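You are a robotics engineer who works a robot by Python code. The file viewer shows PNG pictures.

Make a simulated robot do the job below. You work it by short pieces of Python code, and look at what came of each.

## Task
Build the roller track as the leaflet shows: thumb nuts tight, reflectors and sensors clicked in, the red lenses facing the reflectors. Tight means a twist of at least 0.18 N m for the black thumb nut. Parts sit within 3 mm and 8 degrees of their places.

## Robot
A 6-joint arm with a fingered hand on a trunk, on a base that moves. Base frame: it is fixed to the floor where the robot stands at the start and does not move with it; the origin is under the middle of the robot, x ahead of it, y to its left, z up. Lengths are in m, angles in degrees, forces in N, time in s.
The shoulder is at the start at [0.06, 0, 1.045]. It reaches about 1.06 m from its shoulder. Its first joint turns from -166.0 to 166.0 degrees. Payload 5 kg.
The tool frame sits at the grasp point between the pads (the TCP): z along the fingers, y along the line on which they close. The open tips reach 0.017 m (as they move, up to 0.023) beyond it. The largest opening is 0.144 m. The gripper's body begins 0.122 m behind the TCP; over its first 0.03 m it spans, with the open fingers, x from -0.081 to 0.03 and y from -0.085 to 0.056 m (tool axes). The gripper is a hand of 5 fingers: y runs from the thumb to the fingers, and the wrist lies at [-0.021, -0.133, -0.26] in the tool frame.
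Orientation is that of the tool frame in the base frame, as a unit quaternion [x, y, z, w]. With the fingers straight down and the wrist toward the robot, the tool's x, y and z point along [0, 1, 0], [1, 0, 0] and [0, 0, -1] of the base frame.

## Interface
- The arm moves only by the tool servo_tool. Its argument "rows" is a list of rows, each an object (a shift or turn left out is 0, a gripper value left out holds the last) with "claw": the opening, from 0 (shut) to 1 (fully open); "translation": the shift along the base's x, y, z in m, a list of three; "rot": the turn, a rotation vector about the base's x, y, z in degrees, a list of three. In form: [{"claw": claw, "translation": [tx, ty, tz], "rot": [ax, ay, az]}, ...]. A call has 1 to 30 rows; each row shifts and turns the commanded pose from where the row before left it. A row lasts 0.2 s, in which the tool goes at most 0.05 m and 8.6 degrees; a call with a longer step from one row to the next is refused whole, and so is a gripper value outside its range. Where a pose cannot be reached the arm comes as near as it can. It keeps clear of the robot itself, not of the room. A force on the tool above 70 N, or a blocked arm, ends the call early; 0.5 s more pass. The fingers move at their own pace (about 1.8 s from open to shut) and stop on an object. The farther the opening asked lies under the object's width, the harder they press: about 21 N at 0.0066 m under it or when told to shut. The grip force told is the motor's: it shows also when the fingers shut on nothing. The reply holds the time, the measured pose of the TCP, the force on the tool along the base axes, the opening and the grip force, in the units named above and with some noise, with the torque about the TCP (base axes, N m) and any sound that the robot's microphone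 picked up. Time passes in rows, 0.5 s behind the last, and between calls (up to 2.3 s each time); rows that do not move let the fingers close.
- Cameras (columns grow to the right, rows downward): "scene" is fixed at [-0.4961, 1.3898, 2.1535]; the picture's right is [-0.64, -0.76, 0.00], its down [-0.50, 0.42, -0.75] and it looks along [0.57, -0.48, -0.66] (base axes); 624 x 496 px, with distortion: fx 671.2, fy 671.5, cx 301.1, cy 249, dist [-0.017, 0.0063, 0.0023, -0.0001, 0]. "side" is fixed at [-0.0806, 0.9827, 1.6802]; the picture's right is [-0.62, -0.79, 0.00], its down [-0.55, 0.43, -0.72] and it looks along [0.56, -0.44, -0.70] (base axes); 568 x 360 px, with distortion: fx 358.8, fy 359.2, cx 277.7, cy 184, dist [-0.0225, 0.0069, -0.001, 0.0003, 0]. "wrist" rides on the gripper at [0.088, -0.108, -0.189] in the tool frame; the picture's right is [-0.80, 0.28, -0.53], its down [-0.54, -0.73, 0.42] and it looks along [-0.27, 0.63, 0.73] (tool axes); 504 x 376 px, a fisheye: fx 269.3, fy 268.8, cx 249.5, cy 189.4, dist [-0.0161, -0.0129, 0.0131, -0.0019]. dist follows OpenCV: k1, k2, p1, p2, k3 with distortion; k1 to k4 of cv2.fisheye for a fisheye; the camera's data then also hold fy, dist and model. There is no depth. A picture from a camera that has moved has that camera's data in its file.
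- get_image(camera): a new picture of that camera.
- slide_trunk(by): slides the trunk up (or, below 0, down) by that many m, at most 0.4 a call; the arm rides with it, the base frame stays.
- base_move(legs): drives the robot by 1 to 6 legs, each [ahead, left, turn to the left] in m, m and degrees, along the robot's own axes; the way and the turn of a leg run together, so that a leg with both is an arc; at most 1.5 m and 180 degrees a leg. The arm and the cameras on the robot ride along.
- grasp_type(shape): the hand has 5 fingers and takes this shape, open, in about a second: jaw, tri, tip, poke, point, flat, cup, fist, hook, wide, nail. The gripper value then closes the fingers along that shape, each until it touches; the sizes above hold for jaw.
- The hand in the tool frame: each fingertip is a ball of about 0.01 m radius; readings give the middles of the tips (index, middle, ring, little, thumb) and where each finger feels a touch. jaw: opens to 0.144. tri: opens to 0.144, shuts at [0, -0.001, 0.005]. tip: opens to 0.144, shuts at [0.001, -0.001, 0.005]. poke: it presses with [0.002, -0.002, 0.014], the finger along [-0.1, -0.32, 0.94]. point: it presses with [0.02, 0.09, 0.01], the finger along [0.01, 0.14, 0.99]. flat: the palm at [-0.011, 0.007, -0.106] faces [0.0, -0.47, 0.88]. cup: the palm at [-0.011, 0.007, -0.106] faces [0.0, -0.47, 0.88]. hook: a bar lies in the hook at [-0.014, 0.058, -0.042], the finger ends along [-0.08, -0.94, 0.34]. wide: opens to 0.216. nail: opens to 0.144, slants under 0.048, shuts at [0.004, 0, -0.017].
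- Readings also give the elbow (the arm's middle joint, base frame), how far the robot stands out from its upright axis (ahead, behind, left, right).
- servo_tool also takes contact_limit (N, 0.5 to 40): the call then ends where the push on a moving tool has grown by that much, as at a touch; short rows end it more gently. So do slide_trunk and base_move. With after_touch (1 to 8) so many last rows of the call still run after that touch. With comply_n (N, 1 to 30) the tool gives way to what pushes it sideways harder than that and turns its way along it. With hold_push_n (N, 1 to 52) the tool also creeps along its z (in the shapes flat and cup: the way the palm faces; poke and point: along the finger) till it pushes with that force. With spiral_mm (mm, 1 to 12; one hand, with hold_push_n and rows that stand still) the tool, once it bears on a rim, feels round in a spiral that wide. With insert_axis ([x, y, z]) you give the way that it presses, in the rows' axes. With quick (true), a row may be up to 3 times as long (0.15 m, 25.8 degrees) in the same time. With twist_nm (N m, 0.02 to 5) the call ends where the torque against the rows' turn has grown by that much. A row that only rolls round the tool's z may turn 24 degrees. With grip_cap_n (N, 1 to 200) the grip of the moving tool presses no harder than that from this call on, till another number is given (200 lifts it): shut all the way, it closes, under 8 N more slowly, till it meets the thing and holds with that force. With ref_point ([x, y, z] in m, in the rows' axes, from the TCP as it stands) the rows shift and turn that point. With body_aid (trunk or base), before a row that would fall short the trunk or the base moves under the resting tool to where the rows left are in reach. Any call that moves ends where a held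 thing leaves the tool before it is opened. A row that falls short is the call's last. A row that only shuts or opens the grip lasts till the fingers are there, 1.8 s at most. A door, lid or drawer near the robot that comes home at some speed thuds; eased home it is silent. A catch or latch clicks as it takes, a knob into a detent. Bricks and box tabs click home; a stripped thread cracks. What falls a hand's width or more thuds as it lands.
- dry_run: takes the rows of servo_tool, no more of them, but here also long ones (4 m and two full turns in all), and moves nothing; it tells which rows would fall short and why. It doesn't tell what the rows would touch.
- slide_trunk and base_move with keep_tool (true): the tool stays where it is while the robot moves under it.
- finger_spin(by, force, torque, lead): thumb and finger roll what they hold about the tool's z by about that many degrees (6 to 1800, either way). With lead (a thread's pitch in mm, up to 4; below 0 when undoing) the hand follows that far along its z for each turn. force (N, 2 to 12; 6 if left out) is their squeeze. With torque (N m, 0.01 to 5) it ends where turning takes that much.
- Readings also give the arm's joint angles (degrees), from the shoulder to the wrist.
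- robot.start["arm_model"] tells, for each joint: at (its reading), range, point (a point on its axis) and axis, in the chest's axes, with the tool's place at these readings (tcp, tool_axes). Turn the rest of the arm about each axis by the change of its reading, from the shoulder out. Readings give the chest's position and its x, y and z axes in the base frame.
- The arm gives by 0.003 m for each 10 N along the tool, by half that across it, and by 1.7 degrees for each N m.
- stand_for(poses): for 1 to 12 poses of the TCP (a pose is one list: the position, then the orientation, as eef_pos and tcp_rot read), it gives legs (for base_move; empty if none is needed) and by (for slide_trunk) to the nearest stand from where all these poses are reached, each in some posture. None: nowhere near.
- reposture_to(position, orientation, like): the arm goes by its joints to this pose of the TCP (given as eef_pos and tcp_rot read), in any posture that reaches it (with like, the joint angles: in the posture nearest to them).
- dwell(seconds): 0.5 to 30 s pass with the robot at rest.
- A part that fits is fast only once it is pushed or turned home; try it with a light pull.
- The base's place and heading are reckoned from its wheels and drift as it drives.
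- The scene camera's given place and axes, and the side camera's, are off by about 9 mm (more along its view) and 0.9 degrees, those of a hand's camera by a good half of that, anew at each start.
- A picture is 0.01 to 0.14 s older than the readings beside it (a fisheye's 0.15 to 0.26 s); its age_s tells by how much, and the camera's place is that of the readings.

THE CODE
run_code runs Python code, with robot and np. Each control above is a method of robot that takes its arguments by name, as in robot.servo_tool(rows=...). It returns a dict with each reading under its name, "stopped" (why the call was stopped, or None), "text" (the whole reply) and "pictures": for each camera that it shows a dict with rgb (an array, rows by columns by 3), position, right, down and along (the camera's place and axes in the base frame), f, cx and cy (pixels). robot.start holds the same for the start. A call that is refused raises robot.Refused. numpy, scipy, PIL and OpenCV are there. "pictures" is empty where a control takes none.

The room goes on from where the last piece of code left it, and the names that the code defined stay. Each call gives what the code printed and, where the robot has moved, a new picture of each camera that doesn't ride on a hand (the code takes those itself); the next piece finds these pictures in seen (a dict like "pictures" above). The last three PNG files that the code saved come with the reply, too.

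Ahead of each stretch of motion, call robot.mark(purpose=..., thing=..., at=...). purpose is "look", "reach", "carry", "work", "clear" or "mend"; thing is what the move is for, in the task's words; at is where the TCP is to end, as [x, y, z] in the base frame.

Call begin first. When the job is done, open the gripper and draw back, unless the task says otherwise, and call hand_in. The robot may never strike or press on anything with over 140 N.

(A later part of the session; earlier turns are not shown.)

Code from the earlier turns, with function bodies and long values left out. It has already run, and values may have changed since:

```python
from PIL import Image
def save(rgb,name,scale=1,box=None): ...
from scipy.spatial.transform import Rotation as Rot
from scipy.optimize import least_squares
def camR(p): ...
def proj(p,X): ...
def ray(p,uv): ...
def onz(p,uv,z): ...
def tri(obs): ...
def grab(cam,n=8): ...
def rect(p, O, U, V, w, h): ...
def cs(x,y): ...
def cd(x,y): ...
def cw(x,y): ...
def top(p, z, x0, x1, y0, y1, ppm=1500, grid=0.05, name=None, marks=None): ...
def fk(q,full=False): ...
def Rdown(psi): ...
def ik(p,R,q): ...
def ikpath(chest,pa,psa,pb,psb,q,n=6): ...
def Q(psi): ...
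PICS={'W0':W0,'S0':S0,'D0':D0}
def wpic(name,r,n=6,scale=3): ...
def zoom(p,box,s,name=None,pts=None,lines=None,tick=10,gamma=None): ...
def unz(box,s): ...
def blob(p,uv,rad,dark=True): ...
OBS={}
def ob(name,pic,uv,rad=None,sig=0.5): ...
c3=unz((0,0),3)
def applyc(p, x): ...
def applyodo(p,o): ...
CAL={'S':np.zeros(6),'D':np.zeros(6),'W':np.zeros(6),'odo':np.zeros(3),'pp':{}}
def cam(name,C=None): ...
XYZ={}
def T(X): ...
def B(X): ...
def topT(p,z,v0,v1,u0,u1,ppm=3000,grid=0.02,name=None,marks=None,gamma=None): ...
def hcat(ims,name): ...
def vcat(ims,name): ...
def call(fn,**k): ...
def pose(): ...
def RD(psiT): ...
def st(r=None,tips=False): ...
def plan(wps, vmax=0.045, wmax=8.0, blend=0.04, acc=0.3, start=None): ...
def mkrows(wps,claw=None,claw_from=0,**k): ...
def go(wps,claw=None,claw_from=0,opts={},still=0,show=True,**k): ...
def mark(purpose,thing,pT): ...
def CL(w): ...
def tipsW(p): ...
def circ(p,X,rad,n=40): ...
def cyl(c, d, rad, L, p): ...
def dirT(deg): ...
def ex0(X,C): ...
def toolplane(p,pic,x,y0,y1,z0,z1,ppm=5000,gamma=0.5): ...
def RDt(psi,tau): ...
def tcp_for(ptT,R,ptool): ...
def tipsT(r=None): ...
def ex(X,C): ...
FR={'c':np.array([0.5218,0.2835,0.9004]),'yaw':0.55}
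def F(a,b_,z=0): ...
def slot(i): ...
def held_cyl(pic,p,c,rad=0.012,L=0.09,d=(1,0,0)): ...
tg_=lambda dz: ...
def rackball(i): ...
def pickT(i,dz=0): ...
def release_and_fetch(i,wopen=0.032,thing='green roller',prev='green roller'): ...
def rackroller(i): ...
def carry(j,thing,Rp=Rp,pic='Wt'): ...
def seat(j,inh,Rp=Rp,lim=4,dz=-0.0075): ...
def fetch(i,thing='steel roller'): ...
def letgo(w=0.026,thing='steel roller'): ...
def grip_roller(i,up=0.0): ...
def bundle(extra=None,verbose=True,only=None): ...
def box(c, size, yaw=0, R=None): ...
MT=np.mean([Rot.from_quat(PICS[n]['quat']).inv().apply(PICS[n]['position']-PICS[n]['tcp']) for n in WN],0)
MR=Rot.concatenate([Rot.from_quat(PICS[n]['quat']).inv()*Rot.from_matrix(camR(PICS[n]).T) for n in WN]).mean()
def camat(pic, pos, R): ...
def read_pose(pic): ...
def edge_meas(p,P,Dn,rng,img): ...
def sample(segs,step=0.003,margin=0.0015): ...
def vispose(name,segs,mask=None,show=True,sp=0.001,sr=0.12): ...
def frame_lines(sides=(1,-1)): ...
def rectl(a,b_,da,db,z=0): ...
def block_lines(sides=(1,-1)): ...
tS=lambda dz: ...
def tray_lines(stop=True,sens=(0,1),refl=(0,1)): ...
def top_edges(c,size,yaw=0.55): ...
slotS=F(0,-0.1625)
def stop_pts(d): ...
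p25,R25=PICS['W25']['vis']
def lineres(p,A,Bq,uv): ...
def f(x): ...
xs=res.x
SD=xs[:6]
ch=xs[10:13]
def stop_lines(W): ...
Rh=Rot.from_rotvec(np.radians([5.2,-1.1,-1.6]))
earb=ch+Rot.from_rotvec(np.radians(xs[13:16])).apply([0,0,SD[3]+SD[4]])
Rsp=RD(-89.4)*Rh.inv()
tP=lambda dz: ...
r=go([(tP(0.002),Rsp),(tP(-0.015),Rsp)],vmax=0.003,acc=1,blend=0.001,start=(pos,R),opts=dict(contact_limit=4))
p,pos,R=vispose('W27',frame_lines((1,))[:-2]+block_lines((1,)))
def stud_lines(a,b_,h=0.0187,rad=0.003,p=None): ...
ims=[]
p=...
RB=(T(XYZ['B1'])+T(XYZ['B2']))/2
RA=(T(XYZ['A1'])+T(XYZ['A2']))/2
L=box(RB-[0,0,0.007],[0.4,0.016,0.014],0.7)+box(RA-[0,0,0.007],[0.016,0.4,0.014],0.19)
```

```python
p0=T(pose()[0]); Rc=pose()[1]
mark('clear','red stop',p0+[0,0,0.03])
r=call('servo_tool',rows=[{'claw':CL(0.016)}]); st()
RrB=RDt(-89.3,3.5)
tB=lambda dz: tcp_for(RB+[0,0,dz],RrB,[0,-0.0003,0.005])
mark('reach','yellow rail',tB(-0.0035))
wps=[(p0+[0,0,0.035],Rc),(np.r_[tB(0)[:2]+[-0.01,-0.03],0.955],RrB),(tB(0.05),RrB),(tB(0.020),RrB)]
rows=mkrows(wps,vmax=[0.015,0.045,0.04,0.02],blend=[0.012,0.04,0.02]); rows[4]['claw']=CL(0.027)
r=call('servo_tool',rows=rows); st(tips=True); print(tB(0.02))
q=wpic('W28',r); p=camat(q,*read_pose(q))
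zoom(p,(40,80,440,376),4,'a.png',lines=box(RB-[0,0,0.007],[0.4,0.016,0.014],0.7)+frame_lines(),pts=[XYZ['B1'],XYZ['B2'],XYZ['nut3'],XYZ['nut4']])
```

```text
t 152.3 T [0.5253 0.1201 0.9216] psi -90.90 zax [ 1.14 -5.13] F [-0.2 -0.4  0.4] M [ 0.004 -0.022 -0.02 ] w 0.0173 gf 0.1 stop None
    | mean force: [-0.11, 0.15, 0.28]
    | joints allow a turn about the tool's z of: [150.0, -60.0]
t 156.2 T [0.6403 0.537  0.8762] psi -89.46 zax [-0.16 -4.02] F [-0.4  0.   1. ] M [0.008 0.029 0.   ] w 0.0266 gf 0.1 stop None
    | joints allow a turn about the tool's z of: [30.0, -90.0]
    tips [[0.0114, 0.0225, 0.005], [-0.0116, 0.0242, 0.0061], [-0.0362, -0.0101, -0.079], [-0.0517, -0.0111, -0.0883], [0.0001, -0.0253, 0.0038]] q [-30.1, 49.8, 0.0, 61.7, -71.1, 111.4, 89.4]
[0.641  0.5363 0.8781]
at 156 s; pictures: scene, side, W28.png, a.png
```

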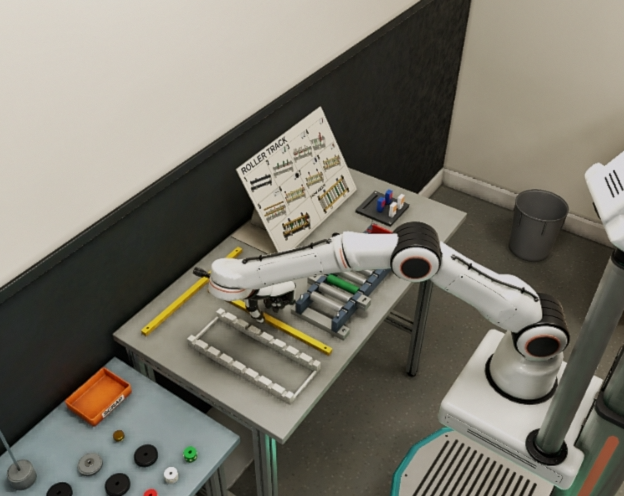

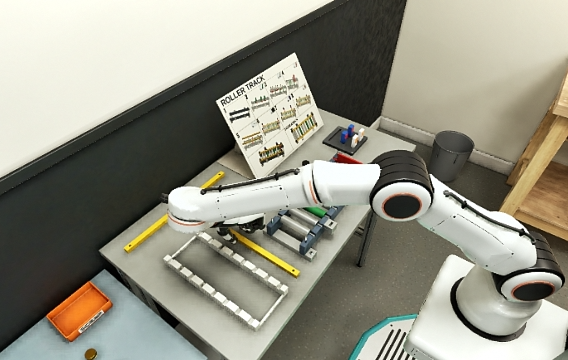

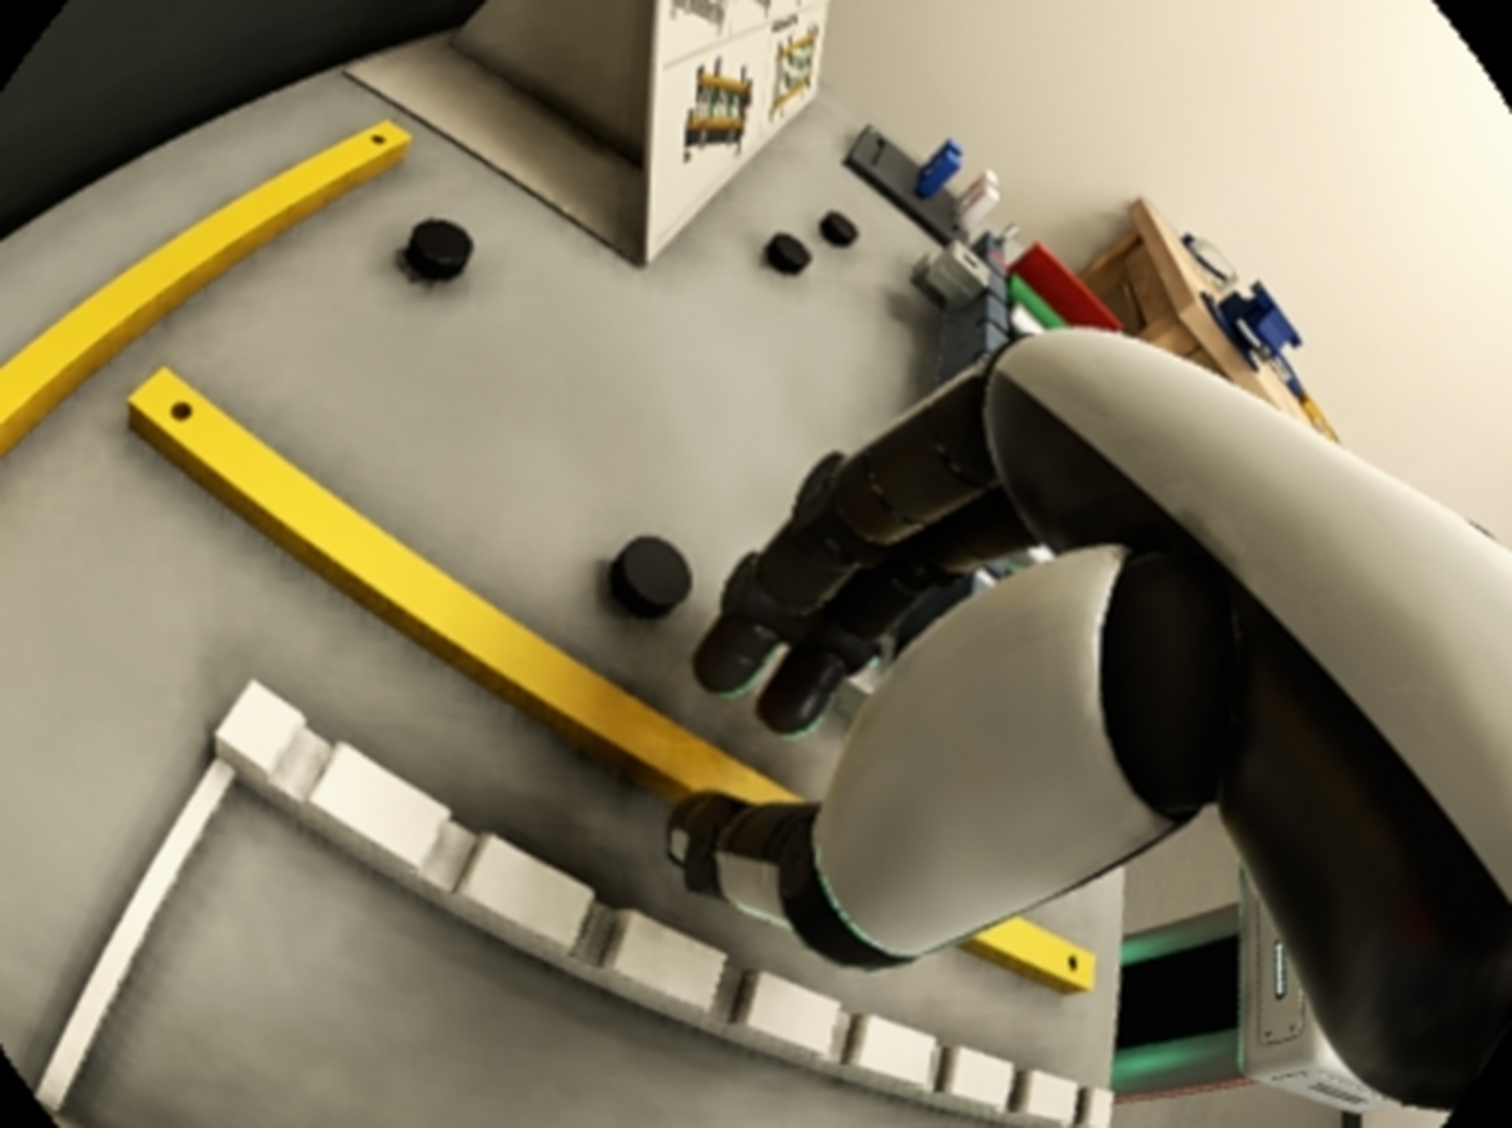

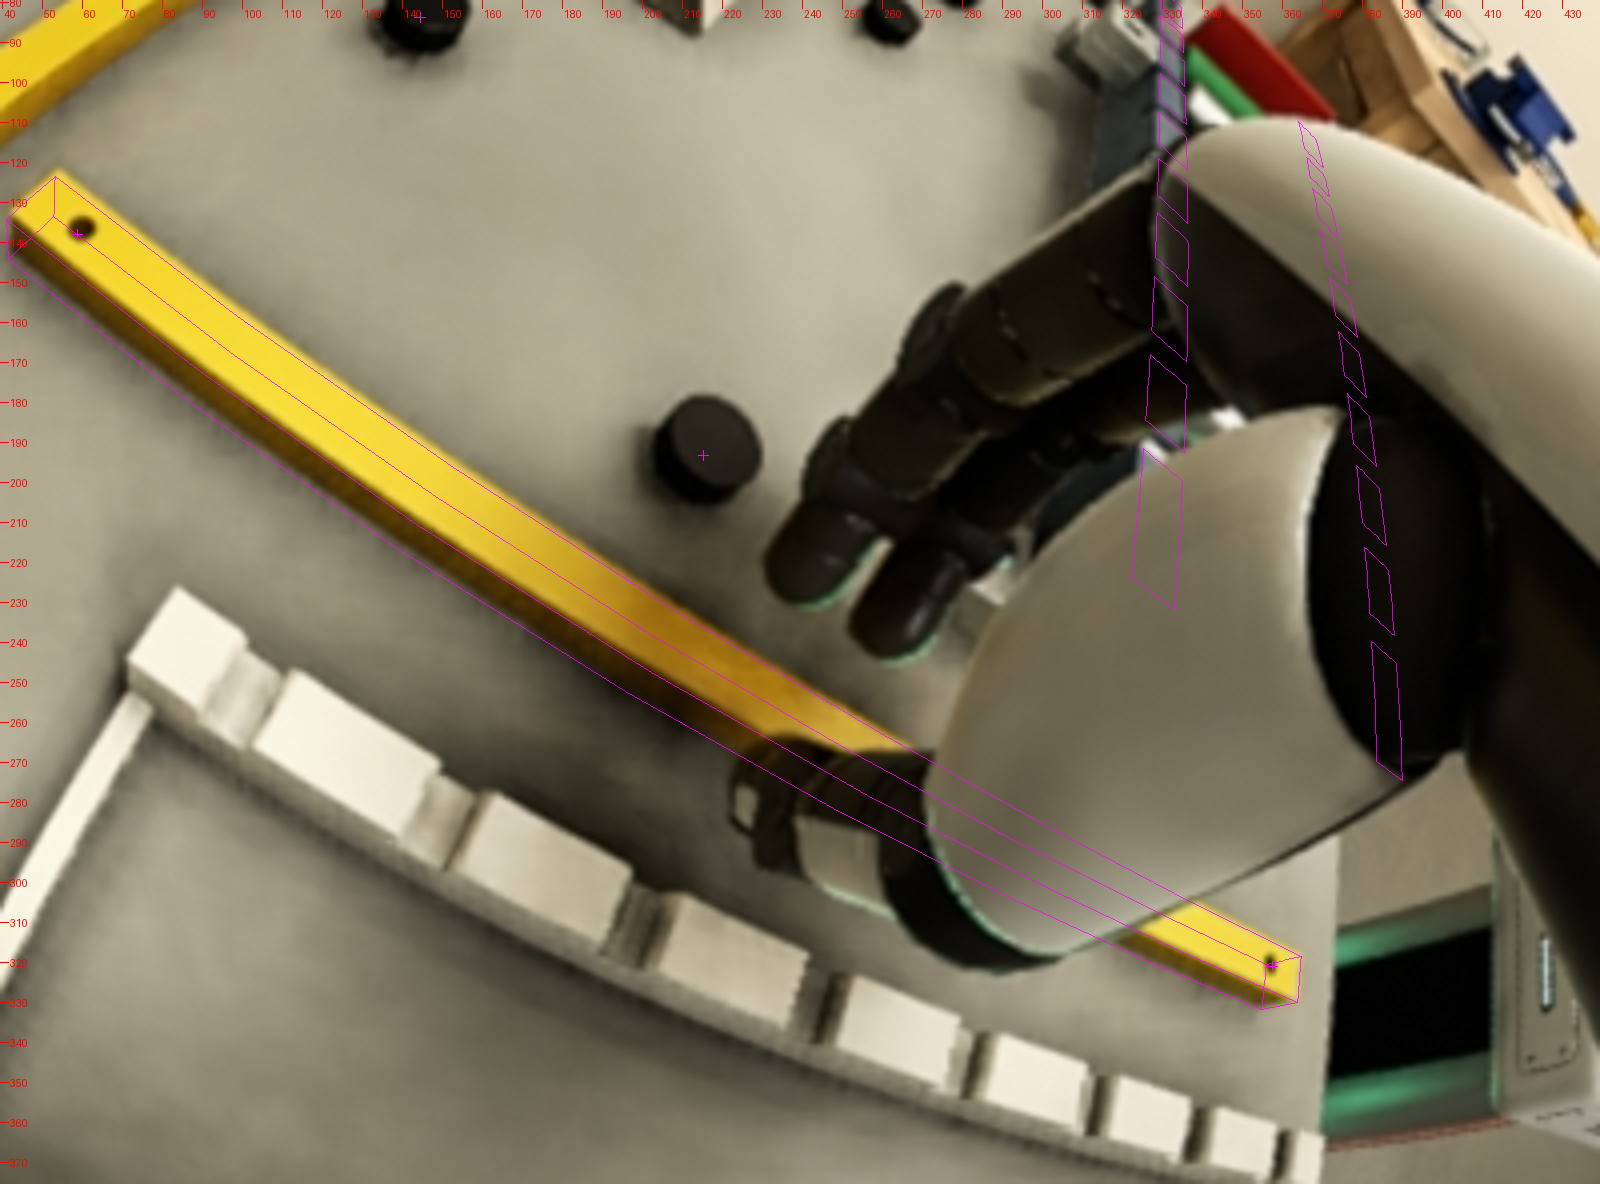

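```python
ob('B1','W28',c3(181,411),5);ob('B2','W28',c3(1072,962),3.2);ob('A2','W28',c3(378,139),3.2);ob('nut3','W28',c3(650,576),17);ob('nut4','W28',c3(438,250),14);ob('nut2','W28',c3(788,253),10);ob('nut1','W28',c3(839,229),8.5);ob('rFR','W28',c3(252,679),sig=.6);ob('lBL','W28',c3(648,262),sig=.8)
for k in ('nut1','nut2','nut3','nut4'): OBS[k]['W28']=(OBS[k]['W28'][0],0.7)
bundle(ex,only=['A1','A2','B1','B2','nut1','nut2','nut3','nut4','sq1','sq2','rFR','tabR'])
RB=(T(XYZ['B1'])+T(XYZ['B2']))/2; RA=(T(XYZ['A1'])+T(XYZ['A2']))/2; dB=T(XYZ['B1']-XYZ['B2']); dA=T(XYZ['A1']-XYZ['A2'])
yB=np.degrees(np.arctan2(dB[1],dB[0])); yA=np.degrees(np.arctan2(dA[1],dA[0]))-90; print(RB,RA,yB,yA,np.linalg.norm(dB))
def tcp_of_cam(c):
    # TCP pose that belongs to a calibrated camera
    Rw=Rot.from_rotvec(CAL['W'][3:]).as_matrix(); Rn=Rw.T@camR(c); pn=c['position']-Rn.T@CAL['W'][:3]
    R=Rot.from_matrix(Rn.T)*MR.inv(); return pn-R.apply(MT),R
pos,R=tcp_of_cam(cam('W28')); print(T(pos))
L=box(RB-[0,0,0.006],[0.4,0.016,0.012],yB)
hcat([zoom(cam('W28'),(35,115,100,180),12,lines=L+cyl(T(XYZ['B1']),[0,0,1],0.0033,1e-4,cam('W28'))),zoom(cam('W28'),(310,290,375,355),12,lines=L)],'a.png')
```

```text
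far nut3 W28 [216.1667 191.5   ] [213.9435 195.2763]
far nut4 W28 [145.5     82.8333] [144.529   84.0876]
S [  5.   -9.2 -18.2] [0.42 0.12 0.33]
D [ 1.8  0.8 -5.2] [ 0.12  0.22 -0.13]
W [-0.2  1.6 14.8] [-0.22  0.11  0.55]
W sd [0.5 0.5 0.8] [0.08 0.08 0.08] odo [-0.0006 -0.0022  0.004 ] cost 77.12317282904436
A1 T [0.8728 0.7463 0.8529] sd [1.1 1.  0.8] {}
A2 T [0.8744 0.3775 0.8531] sd [0.9 0.9 0.8] {}
B1 T [0.8251 0.5375 0.853 ] sd [0.8 0.9 0.8] {}
B2 T [0.4566 0.5338 0.853 ] sd [0.5 0.5 0.7] {}
nut4 T [0.8143 0.4093 0.8466] sd [0.9 0.9 0.8] {'W28': (0.1, -0.7)}
nut3 T [0.6787 0.4829 0.8466] sd [0.7 0.7 0.8] {'W28': (0.8, -2.3)}
nut2 T [0.6938 0.2299 0.8466] sd [0.6 0.7 0.8] {}
nut1 T [0.6735 0.1498 0.8467] sd [0.6 0.7 0.8] {}
sq1 T [0.6008 0.3737 0.899 ] sd [0.4 0.6 0.7] {}
sq2 T [0.6025 0.1737 0.8992] sd [0.5 0.7 0.7] {}
tabR T [ 0.403  -0.1978  0.8379] sd [1.6 1.8 1.6] {}
rFR T [0.7555 0.5905 0.8659] sd [0.8 0.9 0.8] {}
[0.6409 0.5357 0.853 ] [0.8736 0.5619 0.853 ] 0.5726934520632659 0.25361036671938564 0.3684790319366369
[0.6398 0.5374 0.8761]
at 156 s; pictures: a.png
```

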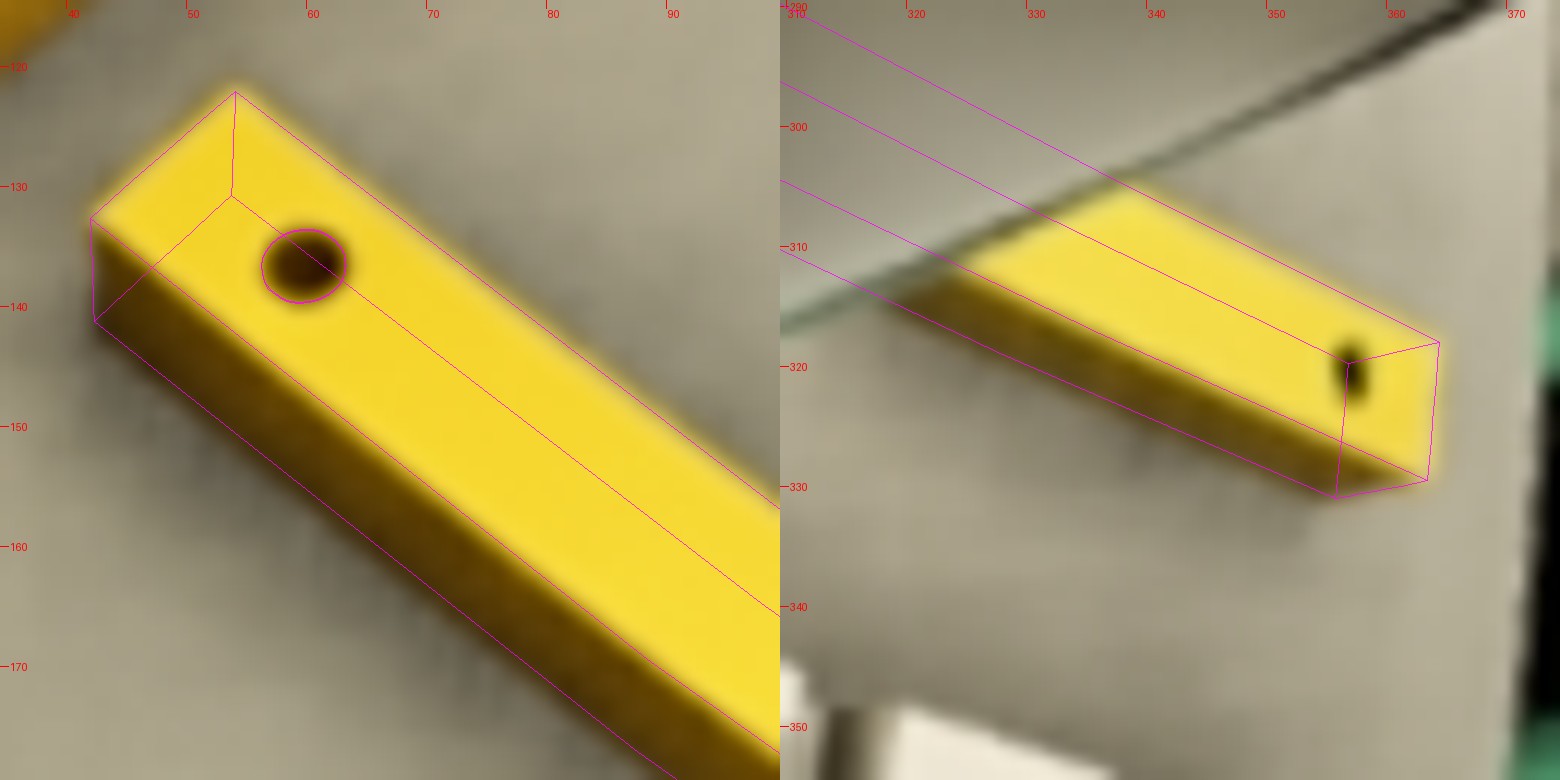

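```python
RrB=RDt(yB-90,3.5)
tB=lambda dz: tcp_for(RB+[0,0,dz],RrB,[0,-0.0005,0.005])
r=go([(tB(0.008),RrB),(tB(-0.006),RrB)],vmax=[0.006,0.003],acc=0.7,blend=0.002,start=(pos,R),opts=dict(contact_limit=3)); print(tipsT()[[0,1,4]])
r=call('servo_tool',rows=[{'claw':0.0}],grip_cap_n=18); st(); print(r['fingertips']); print(tipsT()[[0,1,4]])
q=wpic('W29',r); p=camat(q,*read_pose(q))
zoom(p,(40,80,440,376),4,'W29.png',lines=box(RB-[0,0,0.006],[0.4,0.016,0.012],yB),pts=[XYZ['B1'],XYZ['B2'],XYZ['nut3'],XYZ['nut4']])
```

```text
t 158.0 T [0.6437 0.5355 0.859 ] psi -89.36 zax [ 0.18 -3.14] F [-0.5  2.   0.8] M [ 0.051 -0.003 -0.03 ] w 0.0268 gf 0.2 stop stopped in row 7: the force on the tool changed by as much as was asked; the commanded pose now lies on the row's line, as far along as the tool got
    | touch: [-, -, -, -, [0.0051, -0.0295, 0.0182]]
    | joints allow a turn about the tool's z of: [30.0, -90.0]
    | stopped in row 7: the force on the tool changed by as much as was asked; the commanded pose now lies on the row's line, as far along as the tool got
[[0.6554 0.5129 0.8553]
 [0.6324 0.5109 0.8542]
 [0.6436 0.5606 0.8538]]
t 159.1 T [0.6415 0.5334 0.8595] psi -89.36 zax [ 0.18 -3.14] F [-0.4 -0.4  1.3] M [ 0.029 -0.008 -0.03 ] w 0.013 gf 13.5 stop None
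    | mean force: [-0.24, 0.07, 0.77]
    | touch: [[0.0133, 0.0051, 0.0058], -, -, -, [0.0, -0.0108, 0.0049]]
    | joints allow a turn about the tool's z of: [30.0, -90.0]
[[0.0124, 0.0138, 0.0061], [-0.0134, 0.0155, 0.0057], [-0.0362, -0.0101, -0.079], [-0.0517, -0.0111, -0.0883], [-0.0001, -0.0215, 0.0048]]
[[0.6541 0.5195 0.8542]
 [0.6283 0.5175 0.8546]
 [0.6412 0.5546 0.8535]]
at 159 s; pictures: scene, side, W29.png
```

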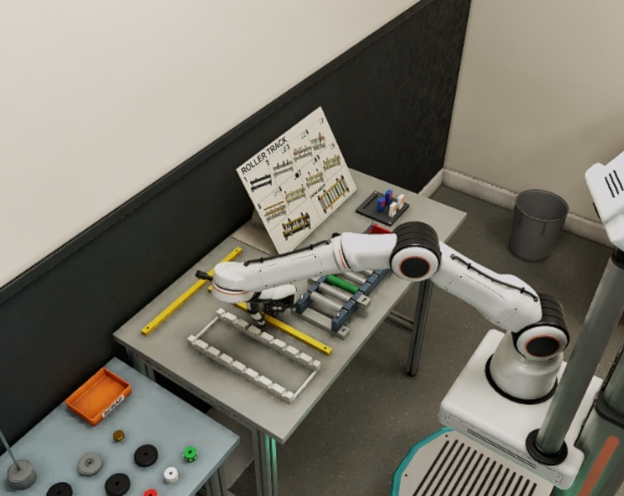

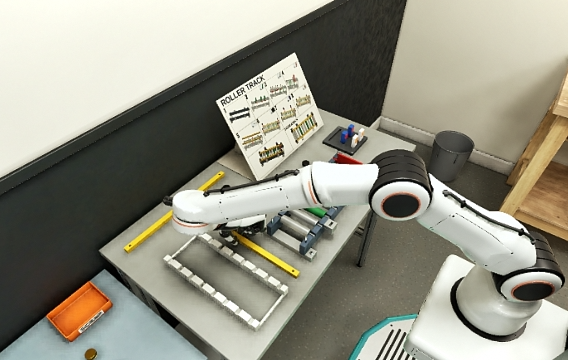

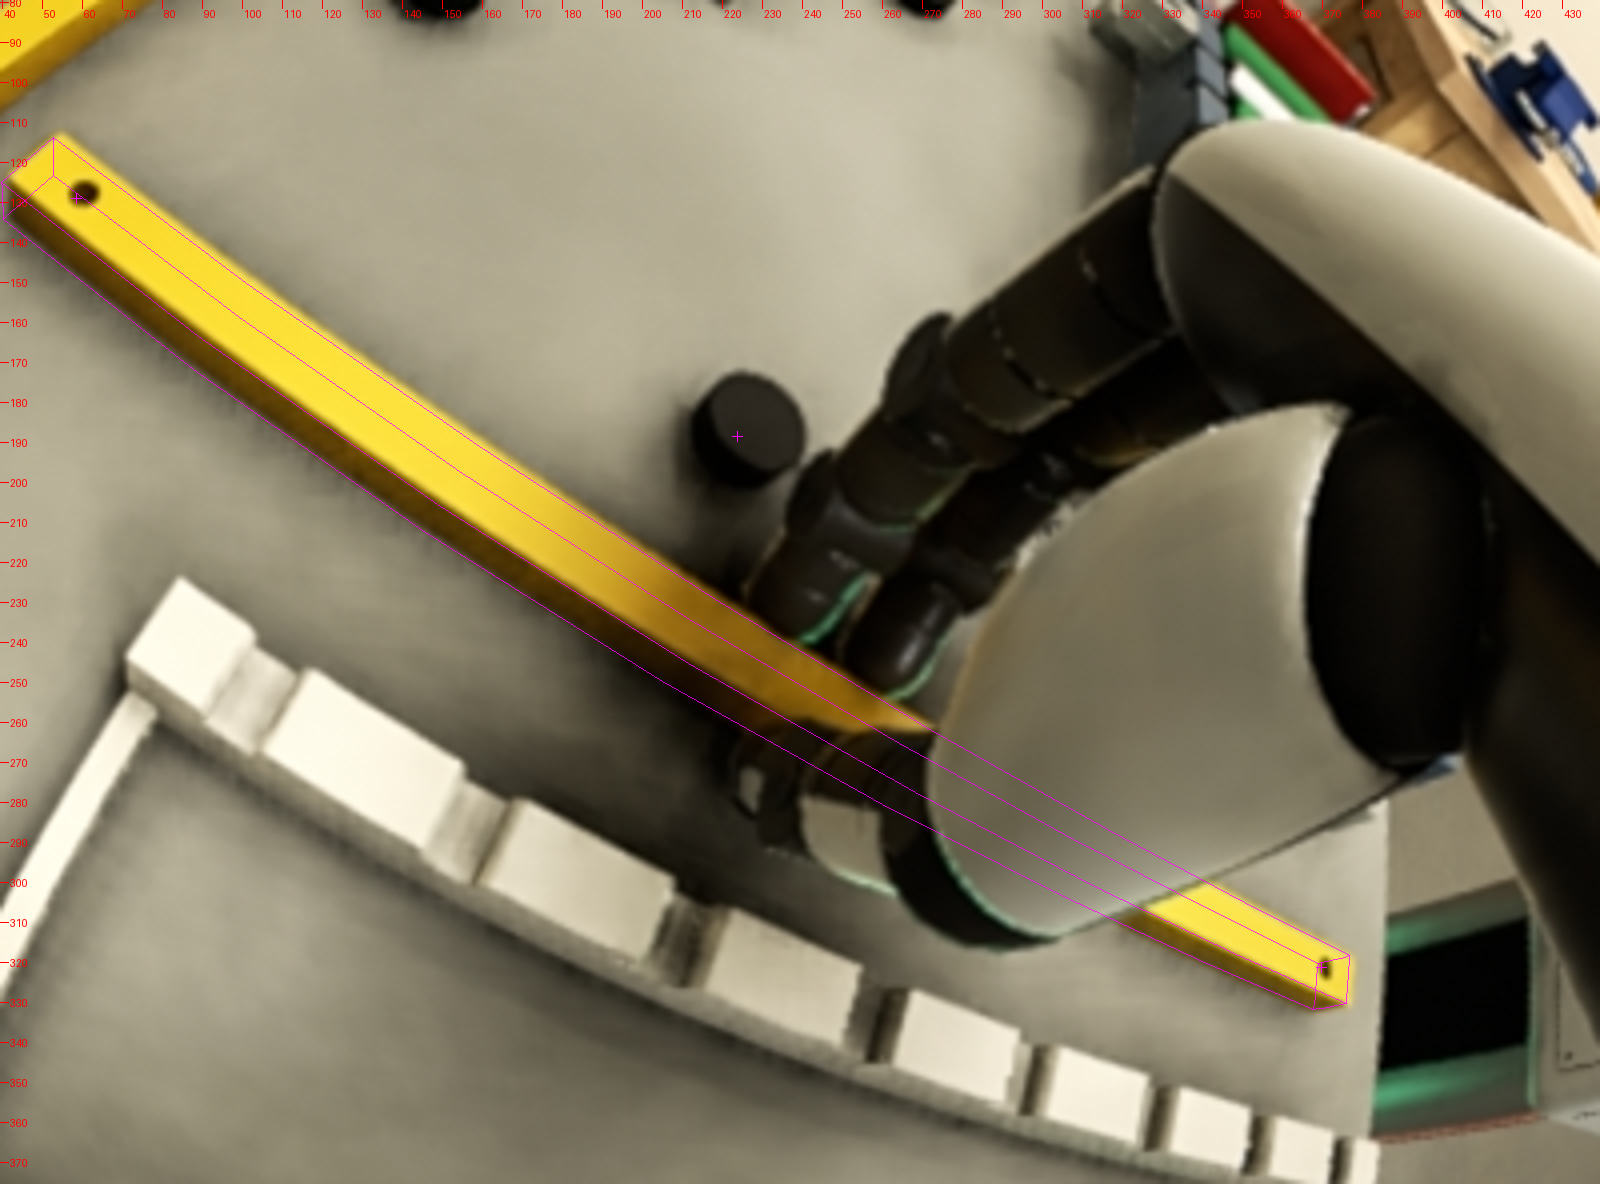

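```python
p0=T(pose()[0]); Rc=pose()[1]
mark('carry','yellow rail',F(-0.056,0,0.016))
r=go([(p0+[0,0,0.008],Rc)],vmax=0.002,acc=1,still=2); print(r['fingertips'])
q=wpic('W30',r); p=camat(q,*read_pose(q))
zoom(p,(40,80,440,376),4,'W30.png',lines=box(RB+[0,0,0.002],[0.4,0.016,0.012],yB))
```

```text
t 161.0 T [0.6422 0.5352 0.8662] psi -89.36 zax [ 0.18 -3.14] F [ 0.3  0.7 -1.3] M [-0.006  0.053  0.   ] w 0.0113 gf 17.6 stop None
    | mean force: [-0.12, 0.01, -0.97]
    | touch: [[0.0119, 0.0061, 0.0044], [-0.0125, 0.0064, 0.0067], -, -, [0.0001, -0.01, 0.0045]]
    | joints allow a turn about the tool's z of: [30.0, -90.0]
[[0.0126, 0.0134, 0.0047], [-0.0127, 0.0127, 0.0054], [-0.0345, -0.0071, -0.0934], [-0.0516, -0.008, -0.1002], [0.0001, -0.0179, 0.0045]]
at 161 s; pictures: scene, side, W30.png
```

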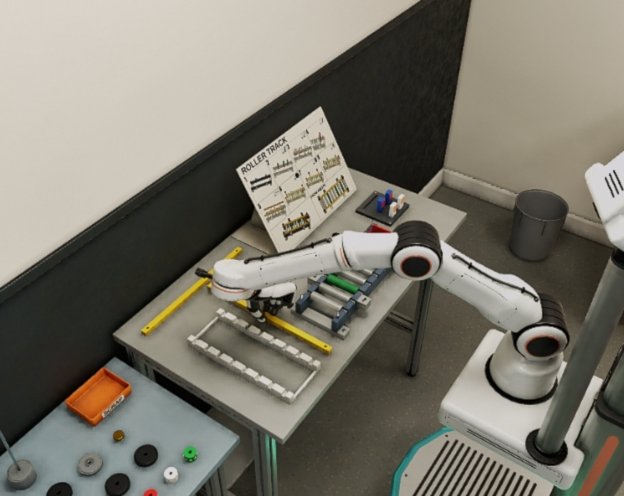

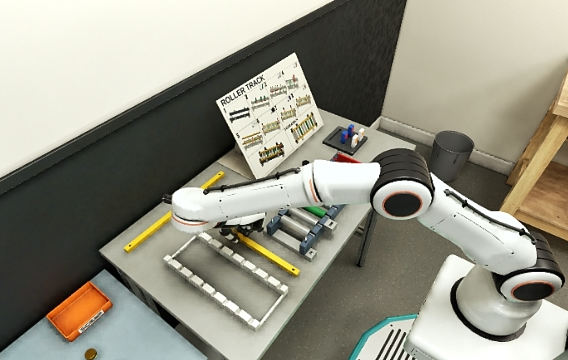

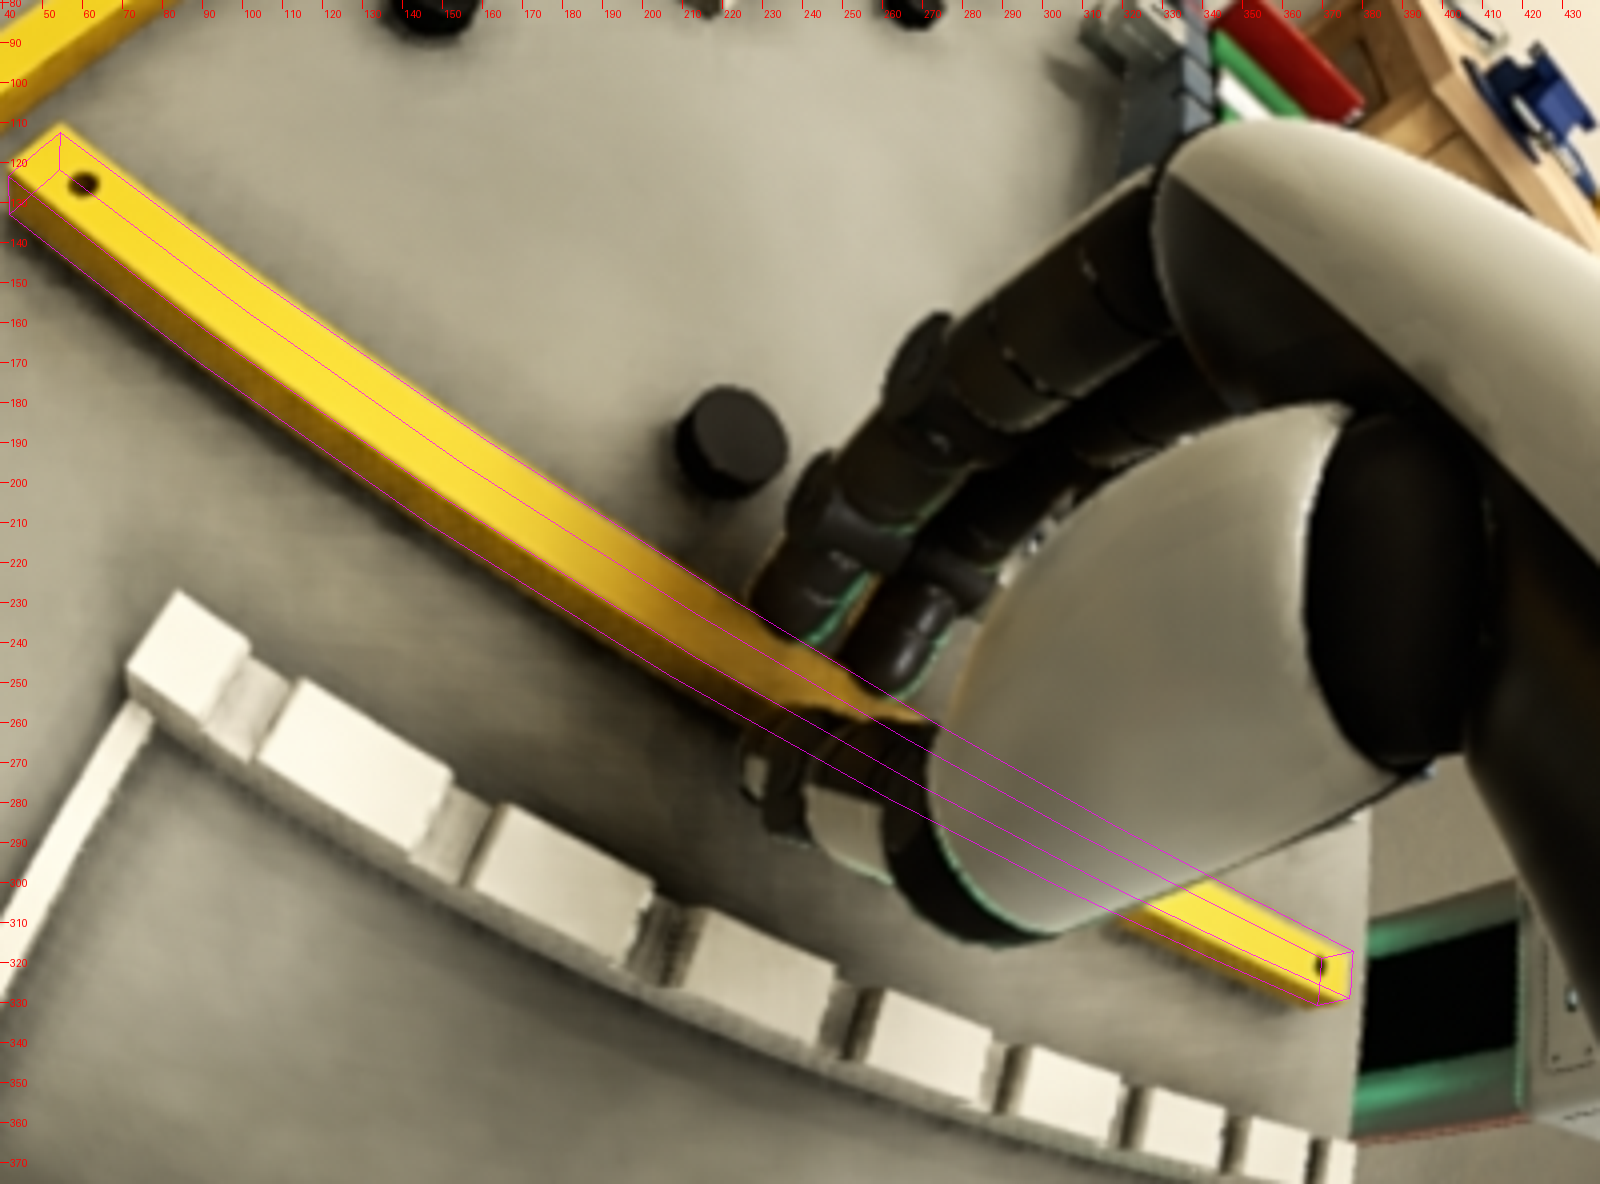

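```python
I3=Rot.identity()
def toolcam(pic): return camat(pic,np.zeros(3),I3)
HB=0.184
def rail_segs(h=0.012):
    a_,b_=0.2,0.008
    return [np.array(s) for s in ([[a_,b_,0],[0.03,b_,0]],[[a_,-b_,0],[0.03,-b_,0]],[[a_,-b_,h],[0.03,-b_,h]],[[a_,b_,0],[a_,-b_,0]],[[a_,-b_,0],[a_,-b_,h]],
        [[-a_,b_,0],[-0.135,b_,0]],[[-a_,-b_,0],[-0.125,-b_,0]],[[-a_,-b_,h],[-0.125,-b_,h]],[[-a_,b_,0],[-a_,-b_,0]],[[-a_,-b_,0],[-a_,-b_,h]])]
def fit_rail(name,x0,ycon=None,zc=None,holes=True,show=True,h=0.012):
    pic=PICS[name]; c=toolcam(pic); img=pic['rgb'].astype(float); P,Dn=sample(rail_segs(h),step=0.004,margin=0.002); x=np.array(x0,float)
    # luminance-like channel keeps edges sharp
    img=np.repeat(img@np.array([.3,.59,.11])[:,None],3,2)*0.8+0.2*img
    Wf=lambda x,P: x[:3]+Rot.from_rotvec(np.radians(x[3:6])).apply(P)
    for rng in (4,2.5,1.5):
        Rr=Rot.from_rotvec(np.radians(x[3:6])); m,n,ok=edge_meas(c,Wf(x,P),Rr.apply(Dn),rng,img)
        hp=np.array([[HB,0,0],[-HB,0,0]]); hu=proj(c,Wf(x,hp))
        if holes: hm=np.array([blob(pic,hu[0],5.2),blob(pic,hu[1],3.2)])
        def f(x):
            o=[((proj(c,Wf(x,P[ok]))-m[ok])*n[ok]).sum(1)/1.0]
            if holes: o.append((proj(c,Wf(x,hp))-hm).ravel()/0.2)
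            if ycon is not None: o.append([(x[1]-ycon)/0.0005])
            if zc is not None: o.append([(x[2]-zc)/0.001])
            return np.concatenate(o)
        res=least_squares(f,x,x_scale=[1e-3]*3+[.3]*3,loss='soft_l1',f_scale=0.7); x=res.x
    sd=np.sqrt(np.diag(np.linalg.inv(res.jac.T@res.jac)))
    if show: print(name,'rail pos mm',np.round(x[:3]*1000,2),'rot',np.round(x[3:],2),'sd',np.round(np.r_[sd[:3]*1000,sd[3:]],2),'n',ok.sum(),'med',round(float(np.median(np.abs(res.fun))),2),'holes',np.round(proj(c,Wf(x,hp))-hm,2).ravel() if holes else '')
    return x
def railW(x,P): return x[:3]+Rot.from_rotvec(np.radians(x[3:6])).apply(P)
def show_rail(name,x,out,extra=[],h=0.012):
    c=toolcam(PICS[name]); L=[railW(x,s) for s in rail_segs(h)]+extra
    a_=np.linspace(0,2*np.pi,24); L+=[railW(x,np.c_[s*HB+.0033*np.cos(a_),.0033*np.sin(a_),0*a_]) for s in (1,-1)]
    u1,u2=proj(c,railW(x,[[0.175,0,0.008],[-0.17,0,0.008]])).astype(int)
    hcat([zoom(c,(u1[0]-32,u1[1]-32,u1[0]+33,u1[1]+38),12,lines=L),zoom(c,(u2[0]-32,u2[1]-32,u2[0]+33,u2[1]+38),12,lines=L)],out)
xr29=fit_rail('W29',[0,-0.0028,0.0055,3,0,0])
xr=fit_rail('W30',[0,-0.002,0.005,3,0,-0.5]); xr=fit_rail('W30',xr,ycon=-0.002)
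show_rail('W30',xr,'a.png')
```

```text
W29 rail pos mm [-6.13 -4.08  2.54] rot [ 5.16  1.48 -0.59] sd [0.99 0.35 0.65 0.81 0.38 0.22] n 184 med 0.18 holes [0.03 0.16 0.06 0.37]
W30 rail pos mm [-6.98 -3.84  1.46] rot [ 6.47  2.59 -1.08] sd [0.95 0.35 0.64 0.79 0.37 0.22] n 179 med 0.16 holes [0.01 0.11 0.06 0.24]
W30 rail pos mm [-6.58 -3.67  1.75] rot [ 6.45  2.43 -0.99] sd [0.97 0.35 0.65 0.8  0.37 0.23] n 179 med 0.2 holes [0.01 0.13 0.04 0.21]
at 161 s; pictures: a.png
```

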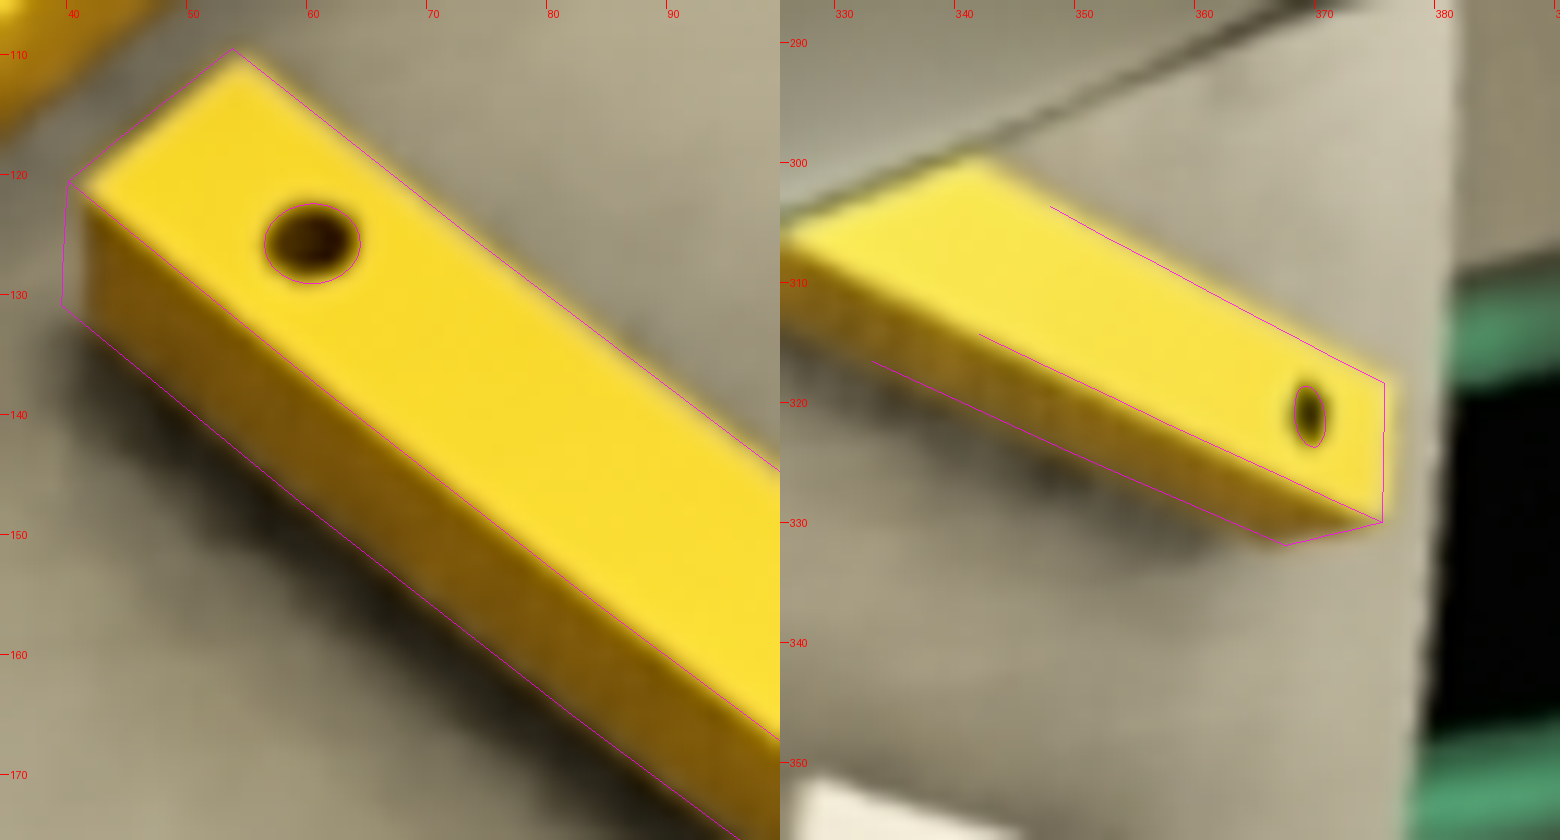

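```python
def fit_holes(name,x0,prior,sig,show=True):
    pic=PICS[name]; c=toolcam(pic); hp=np.array([[HB,0,0],[-HB,0,0]]); x=np.array(x0,float)
    hu=proj(c,railW(x,hp)); hm=np.array([blob(pic,blob(pic,hu[0],7),5.2),blob(pic,hu[1],3.2)])
    f=lambda x: np.r_[(proj(c,railW(x,hp))-hm).ravel()/0.2,(x[:4]-prior)/sig]
    res=least_squares(f,x,x_scale=[1e-3]*3+[.3]*3); x=res.x; sd=np.sqrt(np.diag(np.linalg.inv(res.jac.T@res.jac)))
    if show: print(name,'rail pos mm',np.round(x[:3]*1000,2),'rot',np.round(x[3:],2),'sd',np.round(np.r_[sd[:3]*1000,sd[3:]],2),'res',np.round(res.fun,1),hm.ravel())
    return x
pos,R=read_pose(PICS['W29']); print('on table:',R.inv().apply(B(RB)-pos),np.degrees((R.inv()*RD(yB-90)).as_rotvec()))
x29=fit_holes('W29',[0,-0.0028,0.0055,3,0,0],[-0.001,-0.0028,0.006,3.2],[.001,.0005,.001,.1])
x30=fit_holes('W30',[0,-0.0028,0.0055,4.5,1,-0.4],[x29[0],-0.002,0.0055,4.5],[.0005,.0005,.001,.1])
show_rail('W30',x30,'a.png')
```

```text
on table: [-0.0009 -0.0028  0.0063] [ 3.1946 -0.1485  0.0404]
W29 rail pos mm [-1.24 -2.33  5.4 ] rot [ 3.2  -0.35  0.43] sd [0.79 0.27 0.46 0.1  0.31 0.18] res [-0.2  0.1 -0.   0.2 -0.2  0.9 -0.6  0. ] [ 60.6223 127.8746 370.9244 321.6675]
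W30 rail pos mm [-1.23 -1.78  4.95] rot [4.5  0.43 0.22] sd [0.46 0.21 0.33 0.1  0.19 0.12] res [-0.   0.1 -0.1  0.1  0.   0.4 -0.5  0. ] [ 60.5325 125.6538 369.6386 321.0272]
at 161 s; pictures: a.png
```

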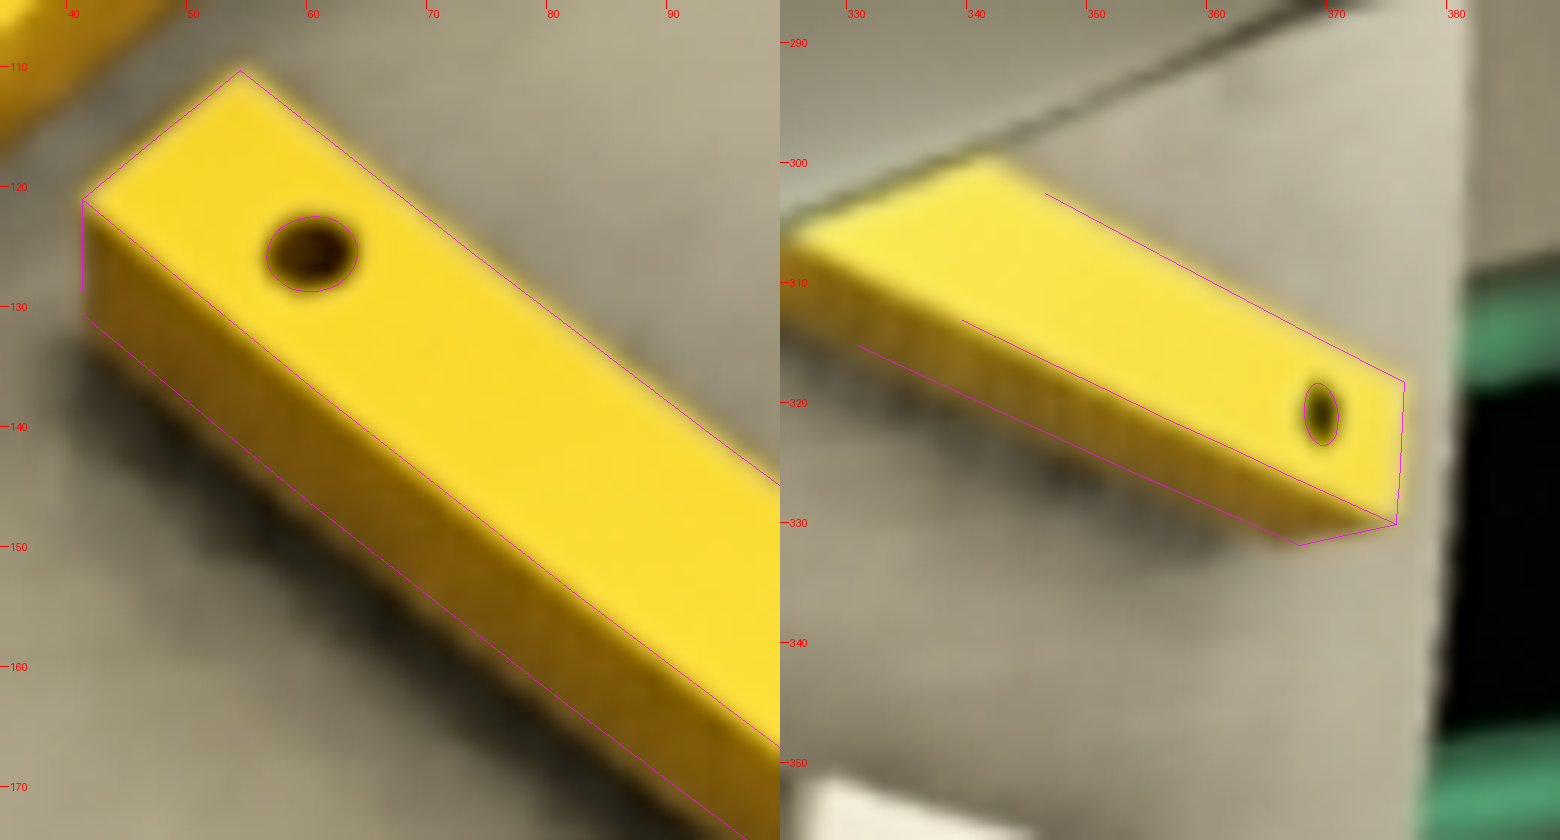

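```python
RH=0.014; STH=0.020
xr=x30.copy(); xr[3]=4.0; xr[4]=0.5; xr[5]=0.15
def rail_target(side,dz,x,pitch=0,yaw=0,off=(0,0)):
    # dz: rail's underside over the frame's top
    Rr=RD(FR['yaw']+yaw)*Rot.from_euler('y',pitch,degrees=True); Rt=Rr*Rot.from_rotvec(np.radians(x[3:6])).inv()
    return tcp_for(F(side*0.056+off[0],off[1],dz+RH),Rt,x[:3]),Rt
tR,Rr_=rail_target(-1,STH+0.008,xr)
p0=T(pose()[0]); Rc=pose()[1]
wps=[(p0+[0,0,0.085],Rc),(p0+[-0.03,-0.04,0.115],RDt(-78,3.5)),(tR+[0.015,0.025,0.035],RDt(-5,4)),(tR+[0,0,0.015],Rr_),(tR,Rr_)]
rows=mkrows(wps,vmax=[0.025,0.03,0.03,0.02,0.01],wmax=6,blend=[0.02,0.025,0.015,0.005],acc=0.25); print(len(rows),robot.dry_run(rows=rows)['text'])
r=call('servo_tool',rows=rows); st(tips=True); print(tR)
q=wpic('W31',r)
```

```text
24 every row is in reach
fingertips at the last pose, as now bent (base frame): [[0.389, 0.41, 0.943], [0.394, 0.386, 0.943], [0.374, 0.358, 1.04], [0.377, 0.341, 1.047], [0.361, 0.39, 0.942]]
t 166.2 T [0.4656 0.2831 0.9478] psi 0.39 zax [ 3.99 -0.68] F [-0.5  0.5 -0.9] M [-0.033  0.03  -0.06 ] w 0.011 gf 18.1 stop None
    | touch: [[0.013, 0.0063, 0.0065], [-0.0123, 0.0039, 0.0063], -, -, [-0.0004, -0.0104, 0.0055]]
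    | joints allow a turn about the tool's z of: [0.0, 0.0]
    tips [[0.0121, 0.0128, 0.0055], [-0.0127, 0.0127, 0.0054], [-0.0357, -0.0067, -0.0929], [-0.0516, -0.008, -0.1002], [0.0001, -0.0179, 0.0045]] q [14.6, -14.8, 0.0, 138.9, 25.9, 21.4, -47.4]
[0.468  0.2841 0.9464]
at 166 s; pictures: scene, side, W31.png
```

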